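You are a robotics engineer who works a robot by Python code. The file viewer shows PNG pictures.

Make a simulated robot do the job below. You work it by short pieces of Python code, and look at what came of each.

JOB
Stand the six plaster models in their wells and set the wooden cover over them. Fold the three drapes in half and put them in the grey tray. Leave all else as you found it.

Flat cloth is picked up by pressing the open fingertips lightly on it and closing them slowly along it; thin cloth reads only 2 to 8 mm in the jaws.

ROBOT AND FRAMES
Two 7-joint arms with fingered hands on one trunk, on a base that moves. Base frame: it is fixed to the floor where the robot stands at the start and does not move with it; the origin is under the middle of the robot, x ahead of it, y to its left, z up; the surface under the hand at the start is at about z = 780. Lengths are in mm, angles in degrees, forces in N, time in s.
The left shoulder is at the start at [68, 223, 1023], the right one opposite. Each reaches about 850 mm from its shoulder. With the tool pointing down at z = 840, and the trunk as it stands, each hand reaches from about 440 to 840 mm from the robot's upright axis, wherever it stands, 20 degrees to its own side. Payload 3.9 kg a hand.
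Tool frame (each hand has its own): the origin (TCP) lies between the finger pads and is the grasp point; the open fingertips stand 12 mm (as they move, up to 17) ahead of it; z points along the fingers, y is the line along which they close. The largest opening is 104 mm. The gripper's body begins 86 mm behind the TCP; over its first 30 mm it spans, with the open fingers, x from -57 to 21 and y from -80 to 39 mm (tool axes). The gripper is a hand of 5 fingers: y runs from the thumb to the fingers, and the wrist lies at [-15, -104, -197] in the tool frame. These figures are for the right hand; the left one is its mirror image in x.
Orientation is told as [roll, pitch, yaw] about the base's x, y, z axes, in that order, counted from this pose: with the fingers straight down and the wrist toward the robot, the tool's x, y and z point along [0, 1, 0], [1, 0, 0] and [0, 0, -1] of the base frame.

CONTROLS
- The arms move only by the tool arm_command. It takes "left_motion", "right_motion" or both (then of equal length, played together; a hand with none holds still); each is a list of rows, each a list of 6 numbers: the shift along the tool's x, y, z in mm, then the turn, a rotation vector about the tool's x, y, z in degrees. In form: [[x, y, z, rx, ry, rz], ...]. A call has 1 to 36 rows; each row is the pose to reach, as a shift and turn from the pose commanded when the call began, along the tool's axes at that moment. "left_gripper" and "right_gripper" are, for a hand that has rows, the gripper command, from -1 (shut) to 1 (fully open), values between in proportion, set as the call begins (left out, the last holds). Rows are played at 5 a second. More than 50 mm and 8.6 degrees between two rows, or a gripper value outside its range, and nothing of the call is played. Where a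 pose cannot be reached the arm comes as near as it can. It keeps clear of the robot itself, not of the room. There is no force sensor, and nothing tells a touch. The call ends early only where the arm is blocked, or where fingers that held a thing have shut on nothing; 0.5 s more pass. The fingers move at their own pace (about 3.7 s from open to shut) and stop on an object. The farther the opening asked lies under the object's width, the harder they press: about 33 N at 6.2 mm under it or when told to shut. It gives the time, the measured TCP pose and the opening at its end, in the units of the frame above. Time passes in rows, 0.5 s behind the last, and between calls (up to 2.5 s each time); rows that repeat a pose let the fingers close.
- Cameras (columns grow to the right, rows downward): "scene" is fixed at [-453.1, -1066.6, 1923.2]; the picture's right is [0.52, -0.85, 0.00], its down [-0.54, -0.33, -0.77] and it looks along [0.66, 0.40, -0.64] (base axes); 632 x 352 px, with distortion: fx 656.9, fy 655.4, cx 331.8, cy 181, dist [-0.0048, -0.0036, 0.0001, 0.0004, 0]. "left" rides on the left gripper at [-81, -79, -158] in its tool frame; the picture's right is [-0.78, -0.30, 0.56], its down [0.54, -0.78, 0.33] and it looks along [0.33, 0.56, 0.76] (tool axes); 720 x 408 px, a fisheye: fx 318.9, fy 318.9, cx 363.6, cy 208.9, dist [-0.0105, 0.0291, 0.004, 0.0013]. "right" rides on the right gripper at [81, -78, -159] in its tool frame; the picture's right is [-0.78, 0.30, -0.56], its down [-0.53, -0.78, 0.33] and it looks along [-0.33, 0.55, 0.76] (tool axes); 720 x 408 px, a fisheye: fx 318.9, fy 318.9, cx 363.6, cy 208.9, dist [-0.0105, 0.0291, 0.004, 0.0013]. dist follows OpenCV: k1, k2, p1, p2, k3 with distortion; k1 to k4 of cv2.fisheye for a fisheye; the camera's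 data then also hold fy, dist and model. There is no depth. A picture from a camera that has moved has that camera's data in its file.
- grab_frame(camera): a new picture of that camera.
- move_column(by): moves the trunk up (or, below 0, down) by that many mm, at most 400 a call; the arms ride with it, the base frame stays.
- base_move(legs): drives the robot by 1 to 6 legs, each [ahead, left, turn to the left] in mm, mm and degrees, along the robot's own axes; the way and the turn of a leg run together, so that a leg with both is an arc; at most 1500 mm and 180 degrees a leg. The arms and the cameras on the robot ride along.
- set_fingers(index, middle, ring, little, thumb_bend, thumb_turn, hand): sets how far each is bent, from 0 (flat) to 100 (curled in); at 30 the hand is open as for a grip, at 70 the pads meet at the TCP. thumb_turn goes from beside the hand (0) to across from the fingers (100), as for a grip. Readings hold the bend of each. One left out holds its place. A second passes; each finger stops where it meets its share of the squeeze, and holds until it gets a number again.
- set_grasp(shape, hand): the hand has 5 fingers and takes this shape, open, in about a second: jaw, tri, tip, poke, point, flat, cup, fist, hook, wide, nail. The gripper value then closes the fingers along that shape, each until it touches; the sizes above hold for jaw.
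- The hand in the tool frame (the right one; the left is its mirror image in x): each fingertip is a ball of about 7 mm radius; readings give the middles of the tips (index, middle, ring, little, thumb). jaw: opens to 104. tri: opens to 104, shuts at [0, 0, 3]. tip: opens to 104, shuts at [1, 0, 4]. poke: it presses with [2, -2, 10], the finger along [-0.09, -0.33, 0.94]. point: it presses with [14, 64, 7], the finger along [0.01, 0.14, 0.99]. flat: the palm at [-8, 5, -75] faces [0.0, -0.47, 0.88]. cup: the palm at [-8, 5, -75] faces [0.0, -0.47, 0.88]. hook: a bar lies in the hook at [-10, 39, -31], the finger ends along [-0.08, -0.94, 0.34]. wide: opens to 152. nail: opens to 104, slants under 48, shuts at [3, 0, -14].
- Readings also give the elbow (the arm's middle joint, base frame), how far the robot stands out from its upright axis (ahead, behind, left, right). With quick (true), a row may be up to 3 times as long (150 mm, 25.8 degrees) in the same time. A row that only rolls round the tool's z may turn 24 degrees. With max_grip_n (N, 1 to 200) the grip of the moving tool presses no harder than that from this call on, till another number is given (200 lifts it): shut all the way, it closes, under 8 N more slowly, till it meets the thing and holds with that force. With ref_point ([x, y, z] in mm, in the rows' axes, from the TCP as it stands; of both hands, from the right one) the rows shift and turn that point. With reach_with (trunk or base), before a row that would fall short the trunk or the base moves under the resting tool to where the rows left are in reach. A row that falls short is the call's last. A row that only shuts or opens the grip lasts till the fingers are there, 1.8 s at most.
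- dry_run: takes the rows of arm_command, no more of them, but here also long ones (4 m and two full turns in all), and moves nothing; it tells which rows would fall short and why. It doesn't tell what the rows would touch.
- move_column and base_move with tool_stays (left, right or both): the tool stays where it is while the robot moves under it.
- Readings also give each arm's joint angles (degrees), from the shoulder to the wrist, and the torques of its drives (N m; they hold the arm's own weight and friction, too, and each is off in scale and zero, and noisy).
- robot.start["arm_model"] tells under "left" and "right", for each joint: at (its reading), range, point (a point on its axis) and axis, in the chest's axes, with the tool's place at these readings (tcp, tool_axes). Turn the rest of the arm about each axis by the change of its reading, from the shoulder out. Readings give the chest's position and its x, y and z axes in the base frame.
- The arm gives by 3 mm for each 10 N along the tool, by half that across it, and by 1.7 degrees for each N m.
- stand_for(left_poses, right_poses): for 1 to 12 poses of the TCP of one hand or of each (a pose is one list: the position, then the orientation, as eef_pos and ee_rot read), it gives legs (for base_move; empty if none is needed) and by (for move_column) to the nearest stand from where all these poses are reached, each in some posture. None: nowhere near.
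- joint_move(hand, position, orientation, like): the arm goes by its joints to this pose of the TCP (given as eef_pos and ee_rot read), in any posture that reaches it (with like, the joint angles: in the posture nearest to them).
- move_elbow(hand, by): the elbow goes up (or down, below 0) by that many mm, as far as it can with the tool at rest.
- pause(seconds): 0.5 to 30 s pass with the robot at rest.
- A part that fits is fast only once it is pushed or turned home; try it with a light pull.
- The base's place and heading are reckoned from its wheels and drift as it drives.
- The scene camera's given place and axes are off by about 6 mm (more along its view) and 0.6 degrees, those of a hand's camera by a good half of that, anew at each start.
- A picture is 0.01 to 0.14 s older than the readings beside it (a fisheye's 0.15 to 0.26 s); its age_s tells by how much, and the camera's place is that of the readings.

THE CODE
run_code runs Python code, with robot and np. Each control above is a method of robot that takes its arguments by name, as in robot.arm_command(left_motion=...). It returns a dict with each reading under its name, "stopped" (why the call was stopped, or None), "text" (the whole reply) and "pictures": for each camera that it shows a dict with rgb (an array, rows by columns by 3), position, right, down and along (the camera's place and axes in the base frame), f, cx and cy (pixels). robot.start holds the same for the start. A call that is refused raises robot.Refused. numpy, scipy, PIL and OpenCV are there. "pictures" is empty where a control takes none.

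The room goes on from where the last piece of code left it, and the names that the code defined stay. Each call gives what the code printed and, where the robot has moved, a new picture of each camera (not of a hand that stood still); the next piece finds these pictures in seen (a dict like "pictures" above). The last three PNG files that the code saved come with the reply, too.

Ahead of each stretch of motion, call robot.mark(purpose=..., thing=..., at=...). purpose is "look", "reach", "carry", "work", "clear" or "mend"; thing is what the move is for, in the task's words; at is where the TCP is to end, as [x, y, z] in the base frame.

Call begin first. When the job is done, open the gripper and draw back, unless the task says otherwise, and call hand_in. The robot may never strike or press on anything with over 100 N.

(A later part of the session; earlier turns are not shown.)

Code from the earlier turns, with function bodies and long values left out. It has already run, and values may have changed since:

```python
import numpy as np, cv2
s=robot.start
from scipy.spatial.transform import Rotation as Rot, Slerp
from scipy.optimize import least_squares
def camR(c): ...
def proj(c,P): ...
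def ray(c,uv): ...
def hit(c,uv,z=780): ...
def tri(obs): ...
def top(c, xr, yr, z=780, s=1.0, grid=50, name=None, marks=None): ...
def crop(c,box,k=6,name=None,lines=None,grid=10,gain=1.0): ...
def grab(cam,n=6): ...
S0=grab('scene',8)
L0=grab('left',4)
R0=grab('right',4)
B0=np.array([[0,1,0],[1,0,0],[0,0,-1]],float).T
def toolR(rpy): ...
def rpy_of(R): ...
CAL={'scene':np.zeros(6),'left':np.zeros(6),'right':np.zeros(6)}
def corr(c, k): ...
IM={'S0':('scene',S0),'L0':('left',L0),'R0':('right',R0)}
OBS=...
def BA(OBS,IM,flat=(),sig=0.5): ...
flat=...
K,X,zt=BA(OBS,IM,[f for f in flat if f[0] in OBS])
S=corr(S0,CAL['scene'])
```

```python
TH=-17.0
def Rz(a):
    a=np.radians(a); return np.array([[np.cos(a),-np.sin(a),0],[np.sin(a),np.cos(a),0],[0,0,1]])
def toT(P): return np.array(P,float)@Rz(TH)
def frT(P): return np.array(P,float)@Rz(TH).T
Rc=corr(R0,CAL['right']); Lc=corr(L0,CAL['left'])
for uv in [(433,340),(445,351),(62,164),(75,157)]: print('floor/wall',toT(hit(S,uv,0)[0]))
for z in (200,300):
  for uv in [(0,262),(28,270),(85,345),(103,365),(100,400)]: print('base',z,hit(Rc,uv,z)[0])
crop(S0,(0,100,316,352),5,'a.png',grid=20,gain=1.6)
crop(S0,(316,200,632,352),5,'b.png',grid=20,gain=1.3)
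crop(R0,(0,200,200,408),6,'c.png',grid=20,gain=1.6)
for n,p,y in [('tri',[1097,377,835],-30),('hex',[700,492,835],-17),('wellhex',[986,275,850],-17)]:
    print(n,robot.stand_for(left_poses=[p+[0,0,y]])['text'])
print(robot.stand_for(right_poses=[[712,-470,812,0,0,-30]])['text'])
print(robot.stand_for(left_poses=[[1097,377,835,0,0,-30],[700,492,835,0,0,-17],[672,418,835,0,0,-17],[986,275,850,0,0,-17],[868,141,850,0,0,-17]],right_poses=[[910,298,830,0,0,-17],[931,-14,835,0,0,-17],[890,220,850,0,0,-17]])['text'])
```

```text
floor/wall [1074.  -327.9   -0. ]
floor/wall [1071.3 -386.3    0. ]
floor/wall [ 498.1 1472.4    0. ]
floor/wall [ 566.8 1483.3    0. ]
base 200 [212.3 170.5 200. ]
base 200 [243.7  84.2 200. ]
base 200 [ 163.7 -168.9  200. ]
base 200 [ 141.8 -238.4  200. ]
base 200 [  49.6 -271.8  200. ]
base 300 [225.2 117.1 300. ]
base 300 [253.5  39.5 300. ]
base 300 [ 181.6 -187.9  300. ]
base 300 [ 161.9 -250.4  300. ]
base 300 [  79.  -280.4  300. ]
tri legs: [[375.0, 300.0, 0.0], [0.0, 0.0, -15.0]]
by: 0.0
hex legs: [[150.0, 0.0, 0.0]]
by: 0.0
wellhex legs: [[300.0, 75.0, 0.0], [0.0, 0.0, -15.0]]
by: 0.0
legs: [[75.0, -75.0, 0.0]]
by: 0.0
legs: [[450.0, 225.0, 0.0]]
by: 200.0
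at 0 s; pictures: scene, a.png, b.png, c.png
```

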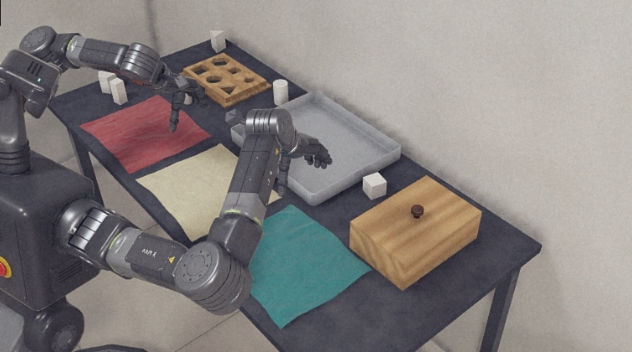

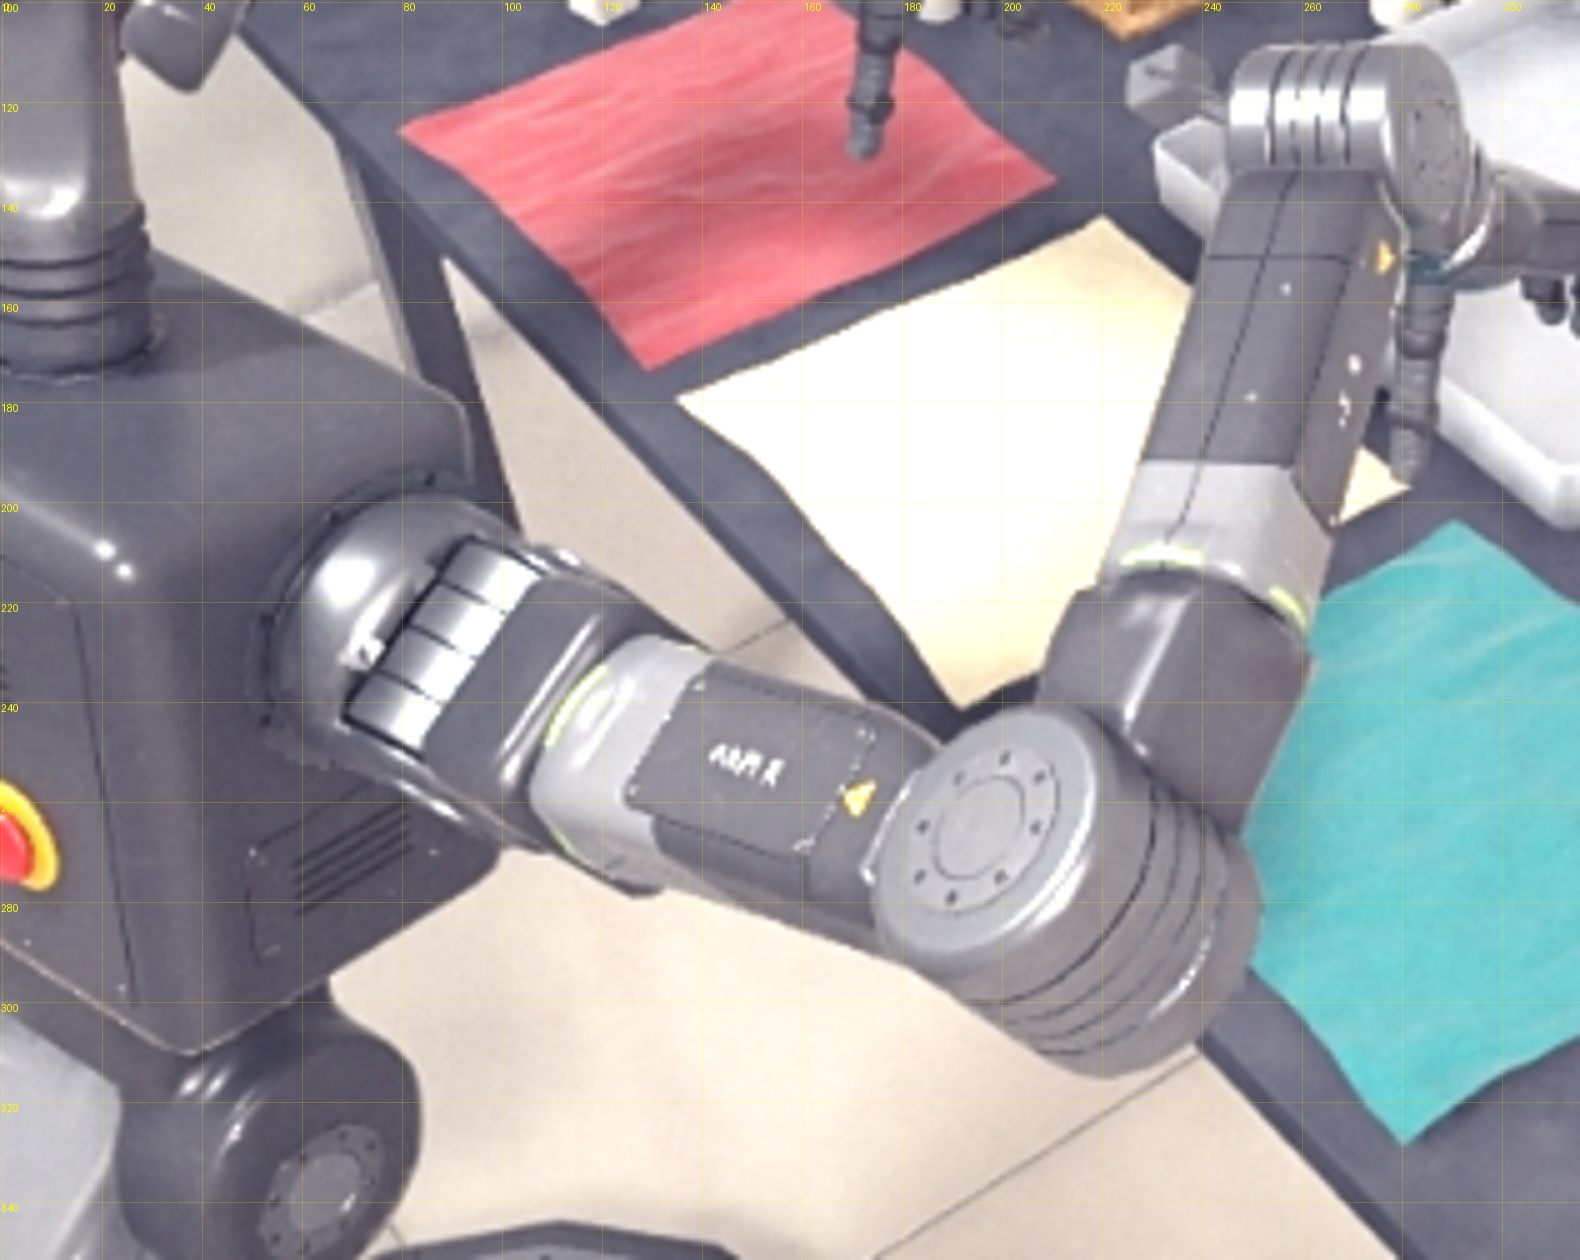

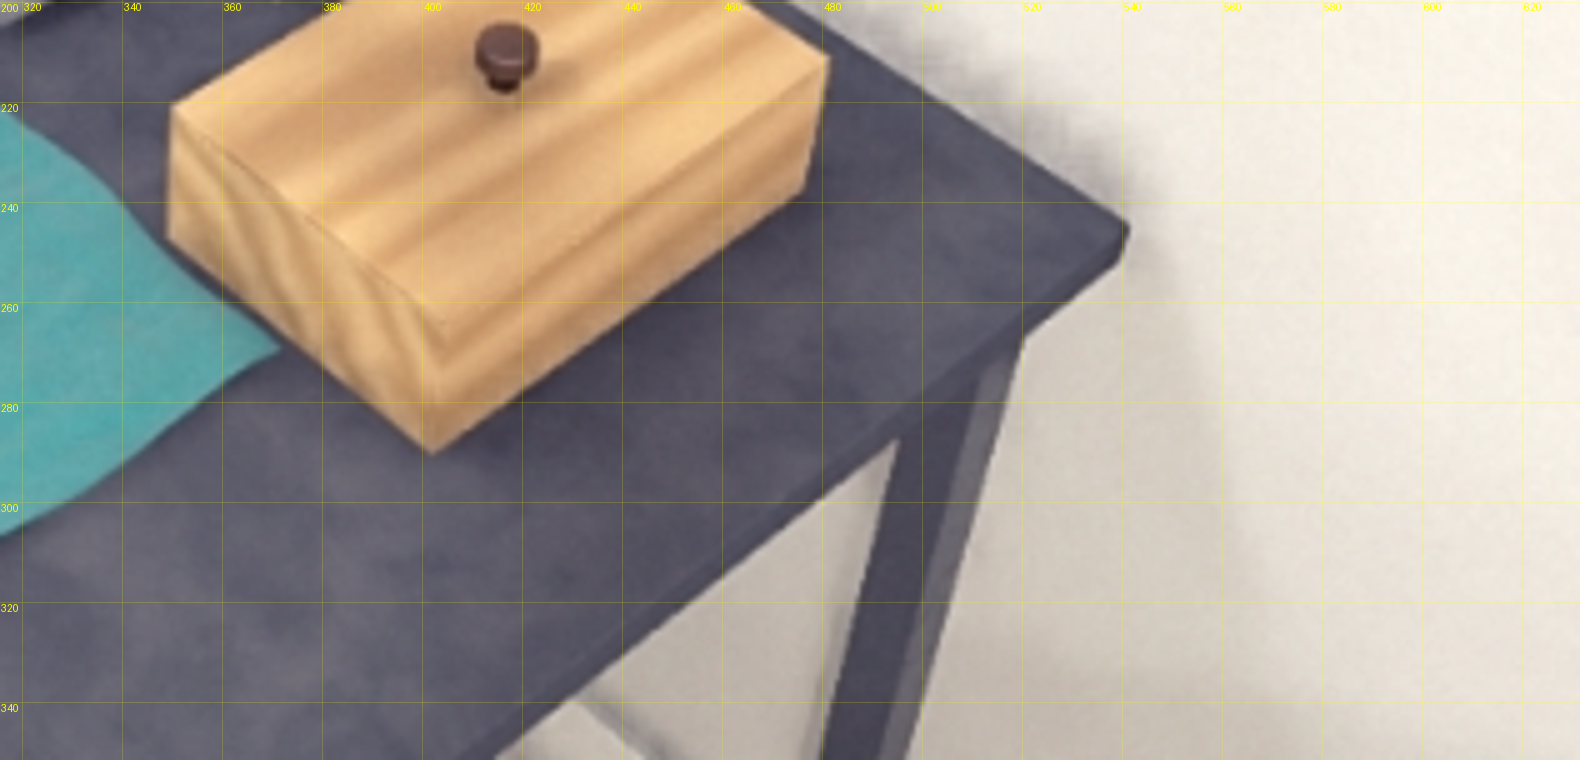

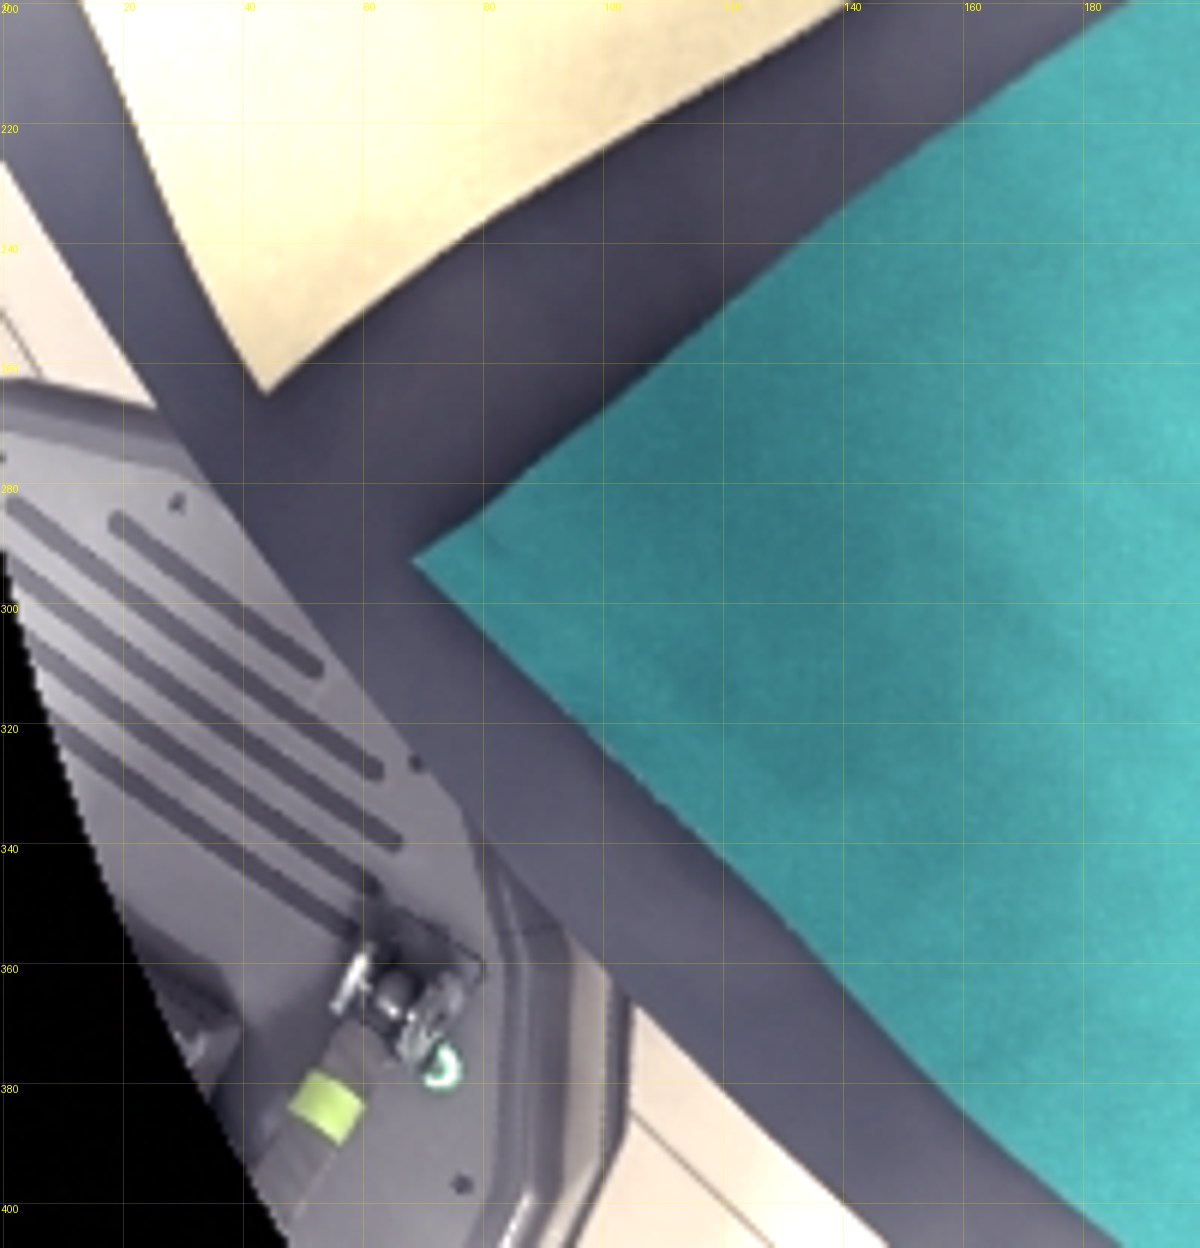

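```python
AM=robot.start['arm_model']
def fk(h,q,full=False):
    m=AM[h]; R=np.eye(3); t=np.zeros(3); pts=[]; axs=[]
    for i in range(7):
        a=np.array(m['axis'][i]); a=a/np.linalg.norm(a); p=np.array(m['point'][i])
        pts.append(R@p+t); axs.append(R@a)
        Ri=Rot.from_rotvec(a*np.radians(q[i]-m['at'][i])).as_matrix()
        t=R@(p-Ri@p)+t; R=R@Ri
    P=R@np.array(m['tcp'])+t; Rt=R@np.array(m['tool_axes']).T
    return (P,Rt,np.array(pts),np.array(axs)) if full else (P,Rt)
def ik(h,P,R,q0,it=80):
    lo,hi=np.array(AM[h]['range']).T; q=np.array(q0,float)
    for k in range(it):
        p,r,pts,axs=fk(h,q,True)
        e=np.concatenate([P-p,200*Rot.from_matrix(R@r.T).as_rotvec()])
        if np.linalg.norm(e)<.3: break
        J=np.vstack([np.cross(axs,p-pts).T,200*axs.T])
        for _ in range(3):
            dq=np.degrees(J.T@np.linalg.solve(J@J.T+100*np.eye(6),e)); dq*=min(1,15/np.abs(dq).max())
            bad=((q+dq>hi-3)&(dq>0))|((q+dq<lo+3)&(dq<0))
            if not bad.any(): break
            J[:,bad]=0
        q=np.clip(q+dq,lo+3,hi-3)
    return q,np.linalg.norm(e)
CH0=np.array(s['chest position'])-np.array([-1.9,2.4,0]); CR0=np.array(s['chest axes']).T
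def chest_at(u,v,hd=TH,dz=0):
    b=frT([u,v,0]); return b+Rz(hd)@(CH0+[0,0,dz]),Rz(hd)@CR0
def reach(h,PT,yaw,stand,pitch=0,q0=None):
    cp,cr=chest_at(*stand); R=Rz(yaw+TH)@toolR([0,pitch,0]); P=frT(PT)
    best=None
    for q in ([q0] if q0 is not None else [AM[h]['at'],[60,50,-30,60,90,-70,40],[90,20,-60,50,60,-80,70]]):
        q,e=ik(h,cr.T@(P-cp),cr.T@R,q)
        if best is None or e<best[1]-.3: best=(q,e)
    return best
for h in ('left','right'):
    p,r=fk(h,s[h+'_joint angles']); print(CR0@p+s['chest position'])
for y in (-130,-150):
  for uv in [(99,272),(93,183),(38,310),(84,320)]:
    r=ray(S,uv)[0]; p=S['position']; print(y,uv,p+r*(y-p[1])/r[1])
for stand in [(0,0),(50,0),(100,0)]:
    print(stand,'cube',*reach('right',[818,-241,812],-13,stand))
for stand in [(120,420),(150,400),(180,400),(150,500)]:
    print(stand)
    for h,n,p,y in [('left','tri',[939,681,835],-13),('left','hex',[525,675,835],0),('left','sq',[520,596,835],0),('left','scyl',[676,454,835],0),('left','whex',[863,551,840],0),('left','wtri',[789,389,840],0),('left','wsc',[870,393,840],0),('right','wcube',[783,551,825],0),('right','cyl',[895,259,835],0),('right','wcyl',[787,470,840],0),('right','cover',[828,472,900],45)]:
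        print('  ',h,n,*reach(h,p,y,stand))
```

```text
[500.  -50.4 992.7]
[ 418.3 -433.2 1028. ]
-130 (99, 272) [  95.6 -130.   845.5]
-130 (93, 183) [ 144.4 -130.  1064.6]
-130 (38, 310) [ -55.7 -130.   875.3]
-130 (84, 320) [  25.6 -130.   755. ]
-150 (99, 272) [  83.9 -150.   868.5]
-150 (93, 183) [ 131.7 -150.  1082.9]
-150 (38, 310) [ -64.2 -150.   897.6]
-150 (84, 320) [  15.4 -150.   779.9]
(0, 0) cube [ 98.    6.  -68.1  12.   54.7 -54.2  22.6] 8.741657906592014
(50, 0) cube [ 89.6  20.8 -61.   47.5  43.2 -69.2  36.8] 0.07082746155031178
(100, 0) cube [ 84.6  30.  -60.2  68.7  42.  -76.8  45.2] 0.017591772240942372
(120, 420)
   left tri [ 98.4  11.2 -50.3  12.   61.  -55.1 -17.3] 17.19327249084868
   left hex [ 81.8  75.7 -64.9 140.   60.9 -81.   63.5] 12.80751561041122
   left sq [ 88.4  55.6 -71.2 140.   57.9 -95.7  78.2] 18.622967423323594
   left scyl [106.5  25.1 -94.1 104.4  56.9 -80.9  83. ] 0.035957313999161696
   left whex [103.1  19.7 -89.9  56.8  66.6 -62.4  42.9] 0.03155203588266609
   left wtri [105.    6.3 -92.8  66.8  60.5 -71.9  66.1] 0.008954805124686573
   left wsc [103.   -8.4 -89.5  28.4  66.2 -62.3  42.6] 0.13001721059529547
   right wcube [ 93.  -14.3 -70.9  45.9  37.8 -78.6  57.9] 0.19375376692446977
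   right cyl [ 92.9  13.  -60.7  42.2  48.  -67.3  25.9] 0.14151381684795694
   right wcyl [ 91.4   0.2 -68.8  63.4  39.6 -83.5  56.8] 0.03257817095078426
   right cover [ 99.1  -3.7 -57.2  36.9  67.2 -70.3  -9.7] 0.2780652996281094
(150, 400)
   left tri [101.   18.1 -80.2  19.1  89.5 -56.3 -14.7] 0.2120768482731833
   left hex [115.3  84.1 -99.4 140.   68.7 -72.4  58.7] 28.765851695871447
   left sq [ 95.2  61.3 -76.4 140.   65.9 -91.3  75.9] 40.21140614738929
   left scyl [106.9  29.8 -94.2 112.8  56.5 -83.   86.1] 0.16120504018303958
   left whex [103.6  27.3 -90.6  69.3  64.8 -64.1  48. ] 0.18499397672499351
   left wtri [105.6  12.5 -93.2  78.8  59.3 -74.6  71.4] 0.08125599364761107
   left wsc [103.8   3.2 -91.3  51.2  63.2 -66.5  54.1] 0.009565398821961325
   right wcube [ 92.  -14.7 -72.   52.2  36.8 -82.8  62.8] 0.23867064210263755
   right cyl [ 90.2  17.  -61.7  56.2  46.  -72.6  34.3] 0.049638341609181284
   right wcyl [ 90.7  -0.4 -69.7  69.4  38.7 -87.6  61.8] 0.07225050022395062
   right cover [ 96.7  -1.1 -59.1  49.3  65.1 -72.4  -0.3] 0.11025142807293903
(180, 400)
   left tri [100.5  30.7 -84.2  44.5  85.1 -55.8   0.7] 0.18537952690679577
   left hex [ 94.4  87.4 -76.3 140.   74.9 -74.   53.5] 47.581474406435184
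   left sq [102.   61.3 -82.1 140.   72.4 -90.6  77. ] 60.25670198555411
   left scyl [107.4  30.5 -94.4 118.9  56.4 -85.9  90.6] 0.0009687136363927204
   left whex [104.   31.6 -91.1  79.1  62.9 -66.4  53.6] 0.058659632946547365
   left wtri [106.3  14.8 -93.6  86.8  58.6 -77.4  76.6] 0.02718976892130746
   left wsc [104.5   7.8 -92.2  63.2  61.4 -69.6  61.3] 0.032266508424186054
   right wcube [ 90.4 -12.1 -72.6  62.2  36.  -88.1  67.5] 0.1437182707295763
   right cyl [ 87.7  21.7 -61.6  68.   45.1 -76.9  39.5] 0.023902799780804385
   right wcyl [ 89.3   1.7 -70.   77.9  38.2 -92.1  65.9] 0.10220188643911707
   right cover [ 94.5   3.  -59.9  61.6  63.6 -75.1   7.1] 0.03732545762822413
(150, 500)
   left tri [101.   13.5 -83.1  28.6  82.3 -55.5   2.3] 0.03073902517063932
   left hex [ 93.9  55.  -75.6 140.   63.4 -95.7  80.5] 35.43263604023108
   left sq [ 102.2   35.   -86.3  140.    61.1 -102.2  101. ] 20.718844055898007
   left scyl [107.9  12.1 -95.1 100.9  58.  -85.1  91.6] 0.008643549397113485
   left whex [103.9  13.8 -91.3  62.2  62.9 -66.7  54.6] 0.09216498102421113
   left wtri [105.6  -4.9 -93.6  61.4  60.4 -74.6  71.5] 0.009911774606292912
   left wsc [103.2 -20.  -89.9  20.5  64.9 -63.5  46.4] 1.1561552008308384
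   right wcube [ 88.2   3.2 -69.5  73.9  37.6 -87.8  62.1] 0.02570442870040341
   right cyl [ 88.2  27.  -57.4  57.8  50.  -70.8  24.7] 0.24620471506160987
   right wcyl [ 87.1  15.2 -65.9  83.6  40.6 -89.   57.8] 0.06098136875201113
   right cover [ 92.7  12.9 -55.1  61.9  67.5 -76.7  -3.8] 0.03486541225910877
at 0 s; pictures: none, as the robot has not moved
```

```python
for stand in [(170,380),(180,330)]:
    print(stand)
    for h,n,p,ys in [('left','tri',[939,681,835],(-30,-13)),('left','hex',[525,675,835],(-30,-60,-90)),('left','sq',[520,596,835],(-40,-78)),('right','sq',[520,596,835],(12,60,102)),('left','cyl',[895,259,835],(-30,)),('left','wsc',[870,393,840],(0,-30)),('right','wcube',[783,551,825],(0,))]:
        for y in ys: print('  ',h,n,y,*reach(h,p,y,stand))
for stand in [(80,0),(100,50),(120,100)]:
    print(stand)
    for h,n,p,ys in [('left','hex',[525,675,835],(30,0,-30)),('left','sq',[520,596,835],(12,)),('right','cube',[818,-241,812],(-13,))]:
        for y in ys: print('  ',h,n,y,*reach(h,p,y,stand))
crop(S0,(85,55,140,115),16,'a.png',grid=5)
crop(S0,(195,20,240,65),16,'b.png',grid=5)
```

```text
(170, 380)
   left tri -30 [101.7  16.7 -75.6   7.3 101.  -63.7 -45.2] 1.0645876899197493
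   left tri -13 [100.4  28.2 -82.6  35.8  87.9 -56.1  -6.8] 0.08256057502169861
   left hex -30 [ 32.6 112.9 -30.4 140.7  89.2 -32.6  14.9] 3.4947470742840814
   left hex -60 [ 97.   96.1 -83.6 130.7 109.2 -57.9 -30.3] 0.04289299965499794
   left hex -90 [ 92.7  87.3 -78.9 120.2 122.6 -72.6 -61.6] 0.006612157039449387
   left sq -40 [ 79.   83.7 -63.2 140.   85.7 -59.9  16.3] 21.32402267045021
   left sq -78 [ 94.5  81.9 -80.2 132.6 109.6 -60.1 -32. ] 0.012962574082240717
   right sq 12 [  93.1  -20.   -83.6   98.1   45.6 -107.2   95.6] 0.00937886768307723
   right sq 60 [ 81.7  -8.9 -73.4 104.1  48.  -86.2  42.2] 0.10223376477199671
   right sq 102 [ 79.6  -8.3 -66.8  92.2  73.7 -79.  -10.5] 0.07010489115299923
   left cyl -30 [102.4 -19.6 -88.9  13.   87.3 -53.2   3.2] 3.296771735358051
   left wsc 0 [104.3   9.7 -91.9  62.4  61.9 -68.5  58.7] 0.05141364630100932
   left wsc -30 [101.5  14.2 -86.4  60.2  76.7 -57.5  19. ] 0.012484211365882583
   right wcube 0 [ 91.8 -16.9 -72.7  53.3  36.2 -84.7  65.5] 0.023320050331238424
(180, 330)
   left tri -30 [101.4  22.3 -75.7   9.5 102.8 -64.9 -48.5] 3.7368101145560915
   left tri -13 [100.3  32.2 -81.8  34.2  91.3 -56.8 -13.5] 0.023338035533967547
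   left hex -30 [100.8 108.1 -87.1 136.9  92.6 -54.1  -1.5] 0.0941616740970768
   left hex -60 [ 97.8 102.3 -84.8 125.7 115.5 -61.6 -42.6] 0.04428467470897819
   left hex -90 [ 93.6  92.9 -80.4 115.8 125.6 -77.4 -70.7] 0.19820726310461304
   left sq -40 [104.5  96.3 -90.1 139.2  93.4 -55.8   1.9] 15.287400261287784
   left sq -78 [ 94.4  90.6 -80.8 130.1 116.1 -63.2 -44.2] 0.010680174111776505
   right sq 12 [  91.5  -19.5  -81.8   94.7   45.2 -104.4   98.1] 53.64793380877231
   right sq 60 [ 83.2 -17.1 -75.3  94.8  46.8 -84.   43. ] 0.008425105469732541
   right sq 102 [ 81.6 -16.3 -69.   83.2  72.6 -76.2 -10.5] 0.01202179312848433
   left cyl -30 [101.1  -2.8 -85.4  40.1  76.8 -56.4  15.4] 0.11171813075450844
   left wsc 0 [104.4  18.7 -91.8  71.5  61.6 -68.5  58.8] 0.017805523016174944
   left wsc -30 [101.4  22.7 -86.5  68.   77.6 -57.4  18.2] 0.011907789964171534
   right wcube 0 [ 98.1 -13.2 -85.8  55.8  49.4 -79.8  78.5] 65.57866358733554
(80, 0)
   left hex 30 [107.6  95.8 -93.4  82.9  77.  -57.   20.5] 0.04068106353618471
   left hex 0 [106.5  93.1 -92.6  69.1 105.7 -58.5 -28.5] 0.01088882982821559
   left hex -30 [104.1  82.7 -90.7  45.9 123.7 -77.4 -70.3] 0.11760983544919304
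   left sq 12 [105.8  99.7 -91.7  95.5  83.9 -55.7   9.5] 0.0059888787657861
   right cube -13 [ 86.4  26.7 -60.6  61.2  42.4 -74.1  42.2] 0.024837304965776623
(100, 50)
   left hex 30 [107.7 101.1 -93.1  97.4  71.3 -60.   30.7] 0.18059857133631746
   left hex 0 [106.4 100.1 -92.   86.   99.2 -56.7 -17. ] 0.02482649672488124
   left hex -30 [104.9  92.8 -91.1  68.8 120.2 -70.8 -58.9] 0.034083206389555004
   left sq 12 [105.7 103.8 -91.4 108.4  78.  -57.3  19.9] 0.09953657420967367
   right cube -13 [ 83.7  34.5 -58.   67.7  44.2 -74.4  39.8] 0.0035799268311474926
(120, 100)
   left hex 30 [107.8 105.1 -92.9 110.1  66.8 -63.4  39.8] 0.02669283658415975
   left hex 0 [105.8 105.6 -91.3 100.2  93.3 -55.9  -6.5] 0.0013486359809595518
   left hex -30 [105.   99.9 -90.9  85.7 116.5 -66.4 -49.5] 0.07195161184993311
   left sq 12 [105.6 106.5 -91.2 120.1  72.8 -59.7  30. ] 0.020422130560073637
   right cube -13 [-54.3 142.7  41.8  72.   89.  -39.   53. ] 0.017477416325390557
at 0 s; pictures: a.png, b.png
```

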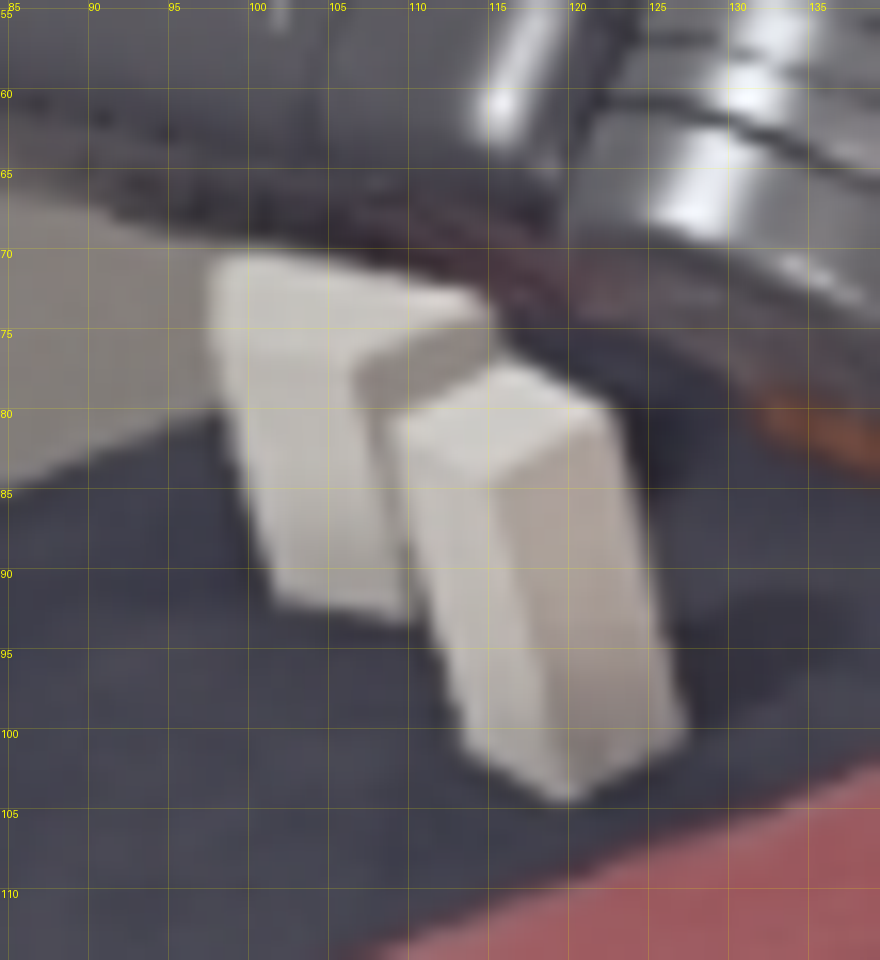

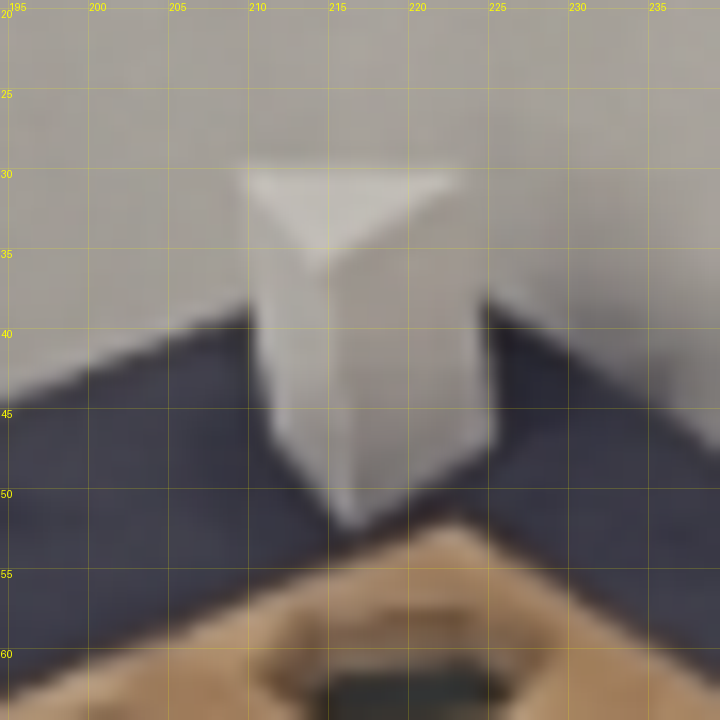

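```python
ST={'r':robot.start}; CMD={}
def meas(h,r=None):
    r=r or ST['r']; return np.array(r[h+'_eef_pos'],float),toolR(r[h+'_ee_rot'])
def sync(hs=('left','right')):
    for h in hs: CMD[h]=meas(h)
def upd(r,show=True):
    n=dict(ST['r']); n.update({k:v for k,v in r.items()}); ST['r']=n
    if r.get('stopped'): print('STOPPED:',r['stopped'])
    if show: state(show if isinstance(show,(list,tuple)) else ('left','right'))
    return r
def state(hs=('left','right')):
    r=ST['r']
    for h in hs: print(h,r[h+'_eef_pos'],r[h+'_ee_rot'],'w',r[h+'_width'],'q',r[h+'_joint angles'])
    print('t',r['time_s'],'base',r['robot x, y, heading'],'chest',r['chest position'])
sync()
def dense(P0,R0,wps,blend):
    Ps=[np.array(P0,float)]; Rs=[R0]
    for p,R in wps:
        Ps.append(np.array(p,float)); Rs.append(Rs[-1] if R is None else (toolR(R) if np.ndim(R)==1 else R))
    n=len(Ps); sl=Slerp(np.arange(n),Rot.from_matrix(np.array(Rs)))
    lin=lambda t:np.array([np.interp(t,np.arange(n),[p[k] for p in Ps]) for k in range(3)]).T
    t=np.linspace(0,n-1,200*(n-1)+1); P=lin(t)
    for i in range(1,n-1):
        la=np.linalg.norm(Ps[i]-Ps[i-1]); lb=np.linalg.norm(Ps[i+1]-Ps[i])
        if min(la,lb)<1 or blend<=0: continue
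        a=min(.5,blend/la); b=min(.5,blend/lb); m=(t>i-a)&(t<i+b); w=((t[m]-(i-a))/(a+b))[:,None]
        P[m]=(1-w)**2*lin([i-a])+2*w*(1-w)*Ps[i]+w**2*lin([i+b])
    return P,sl(t)
def plan(specs,v=40,w=7,blend=40,n=None,ease=True,start=None):
    D={};N=1
    for h,wps in specs.items():
        P,R=dense(*(start or CMD)[h],wps,blend)
        ds=np.maximum(np.linalg.norm(np.diff(P,axis=0),axis=1)/v,np.degrees((R[1:]*R[:-1].inv()).magnitude())/w)+1e-9
        sarc=np.r_[0,np.cumsum(ds)]; D[h]=(P,R,sarc); N=max(N,int(np.ceil(sarc[-1]-1e-3))+(2 if ease and sarc[-1]>1.5 else 0))
    N=max(N,n or 1); wts=np.ones(N)
    if ease and N>=4: wts[0]=.5; wts[-1]=.3; wts[-2]=.7
    f=np.cumsum(wts)/wts.sum(); out={}
    for h,(P,R,sarc) in D.items():
        idx=np.interp(f*sarc[-1],sarc,np.arange(len(sarc))); sl=Slerp(np.arange(len(sarc)),R)
        out[h]=[(np.array([np.interp(i,np.arange(len(sarc)),P[:,k]) for k in range(3)]),sl([min(i,len(sarc)-1)]).as_matrix()[0]) for i in idx]
    return out
def rows_of(h,poses):
    P0_,R0_=CMD[h]
    return [[round(float(x),2) for x in np.r_[R0_.T@(p-P0_),np.degrees(Rot.from_matrix(R0_.T@R).as_rotvec())]] for p,R in poses]
def dry(pl):
    return robot.dry_run(**{h+'_motion':rows_of(h,p[:36]) for h,p in pl.items()})['text']
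def play(pl,grip=None,show=True,**kw):
    N=len(next(iter(pl.values()))); assert N<=36,N
    a={h+'_motion':rows_of(h,p) for h,p in pl.items()}
    for h,g in (grip or {}).items(): a[h+'_gripper']=float(g)
    r=robot.arm_command(**a,**kw); upd(r,list(pl) if show else False)
    for h,p in pl.items():
        CMD[h]=p[-1]
        e=meas(h)[0]-p[-1][0]
        if show: print(h,'err',e,'rows',N)
    if r['stopped']: sync(list(pl)); print(r['text'])
    return r
def go(specs,grip=None,v=40,w=7,blend=40,n=None,ease=True,show=True,**kw):
    return play(plan(specs,v,w,blend,n,ease),grip,show,**kw)
def gv(width): return float(np.clip(width/104*2-1,-1,1))
def drive(u,v,hd=TH,**kw):
    x,y,h=ST['r']['robot x, y, heading']; d=(Rz(-h)@(frT([u,v,0])-[x,y,0]))[:2]; th=np.radians(hd-h)
    if abs(th)>1e-3:
        V=np.array([[np.sin(th),-(1-np.cos(th))],[1-np.cos(th),np.sin(th)]])/th; d=np.linalg.solve(V,d)
    r=upd(robot.base_move(legs=[[round(float(d[0]),1),round(float(d[1]),1),round(float(hd-h),1)]],**kw)); sync()
    x,y,h=ST['r']['robot x, y, heading']; print('base in table frame',toT([x,y,0])); return r
robot.mark(purpose='reach',thing='plaster cube and hexagonal prism',at=[712,-470,815])
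r=drive(100,40); print(r['text'])
for h in ('right','left'):
    r=upd(robot.set_grasp(shape='tri',hand=h),False); print(h,r[h+'_fingertips'],r[h+'_bend'],r[h+'_width'],r[h+'_eef_pos'])
```

```text
left [574.9, -187.6, 991.6] [0.1, 0.1, -16.7] w 103.7 q [122.0, 10.4, -82.3, 96.6, 74.1, -96.3, 84.3]
right [385.6, -531.0, 1027.0] [0.0, 0.1, -16.7] w 103.7 q [37.5, 108.9, -0.2, 111.1, 103.6, -72.6, 20.7]
t 2.0 base [108.1, 5.5, -16.9] chest [138.3, -3.8, 1030.8]
base in table frame [101.8  36.9   0. ]
time_s: 2.0
left_eef_pos: [574.9, -187.6, 991.6]
left_ee_rot: [0.1, 0.1, -16.7]
left_width: 103.7
left_shape: jaw
left_bend: [30.0, 30.0, 30.0, 30.0, 30.0, 97.0]
left_fingertips: [[-5.6, 58.4, 3.2], [10.3, 58.9, 4.2], [28.3, 60.5, 0.0], [43.1, 56.8, -19.3], [-0.1, -58.8, 2.9]]
left_joint angles: [122.0, 10.4, -82.3, 96.6, 74.1, -96.3, 84.3]
left_joint torques: [13.56, 1.3, 6.28, -1.84, -0.67, 0.1, 0.05]
left_elbow: [543.0, 151.0, 1138.0]
right_eef_pos: [385.6, -531.0, 1027.0]
right_ee_rot: [0.0, 0.1, -16.7]
right_width: 103.7
right_shape: jaw
right_bend: [30.0, 30.0, 30.0, 30.0, 30.0, 97.0]
right_fingertips: [[5.8, 58.5, 3.1], [-11.3, 59.0, 4.0], [-27.9, 59.2, -0.2], [-42.8, 56.9, -18.6], [0.9, -59.2, 1.7]]
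right_joint angles: [37.5, 108.9, -0.2, 111.1, 103.6, -72.6, 20.7]
right_joint torques: [4.61, 11.9, 6.33, -3.11, -0.38, 0.77, 0.05]
right_elbow: [-6.0, -515.0, 1127.0]
trunk travel left (down, up): [-151.0, 240.0]
robot x, y, heading: [108.1, 5.5, -16.9]
stands out: [580.0, 430.0, 320.0, 610.0]
chest position: [138.3, -3.8, 1030.8]
chest axes: [[0.9371, -0.2823, -0.2051], [0.2889, 0.9574, 0.0021], [0.1957, -0.0613, 0.9787]]
right [[7.8, 58.1, 3.5], [-9.2, 58.7, 4.8], [-25.7, -6.7, -52.7], [-35.4, -9.1, -55.5], [0.9, -59.2, 1.7]] [31.0, 30.0, 94.0, 92.0, 30.0, 97.0] 102.2 [386.1, -531.0, 1026.6]
left [[-7.3, 56.9, 3.0], [9.2, 59.2, 4.7], [25.7, -7.4, -52.5], [35.3, -8.2, -56.0], [-0.1, -58.8, 2.9]] [31.0, 30.0, 93.0, 92.0, 30.0, 97.0] 102.2 [575.3, -187.8, 991.3]
at 4 s; pictures: scene, right, left
```

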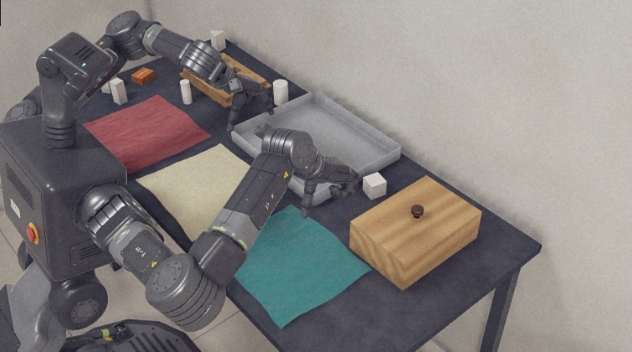

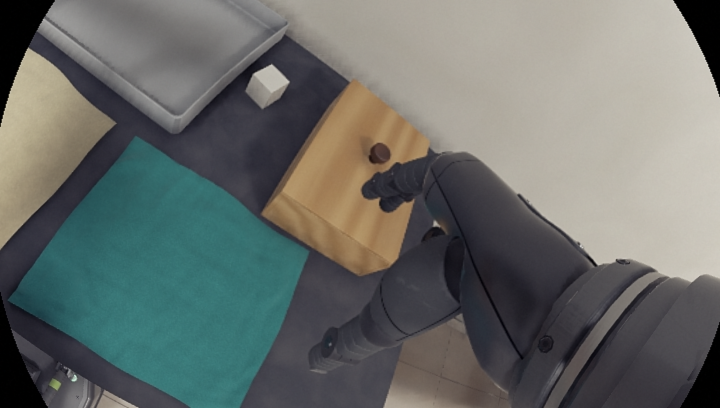

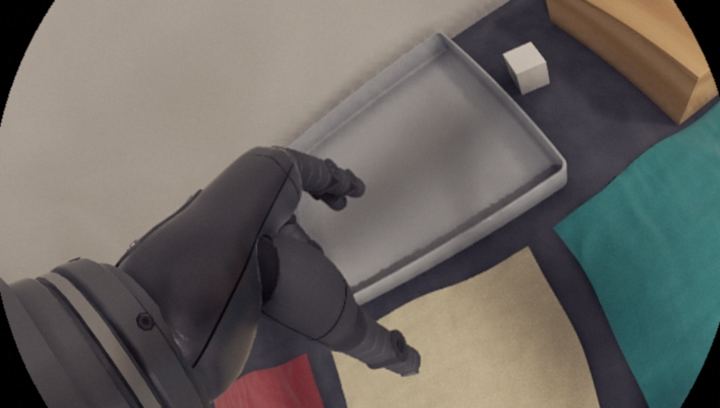

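```python
S1=grab('scene',8); R1=grab('right',4); L1=grab('left',4)
crop(S1,(90,50,210,120),12,'a.png',grid=5)
crop(R1,(220,40,460,290),6,'b.png',grid=10)
crop(L1,(420,0,720,270),5,'c.png',grid=10)
```

```text
at 4 s; pictures: a.png, b.png, c.png
```

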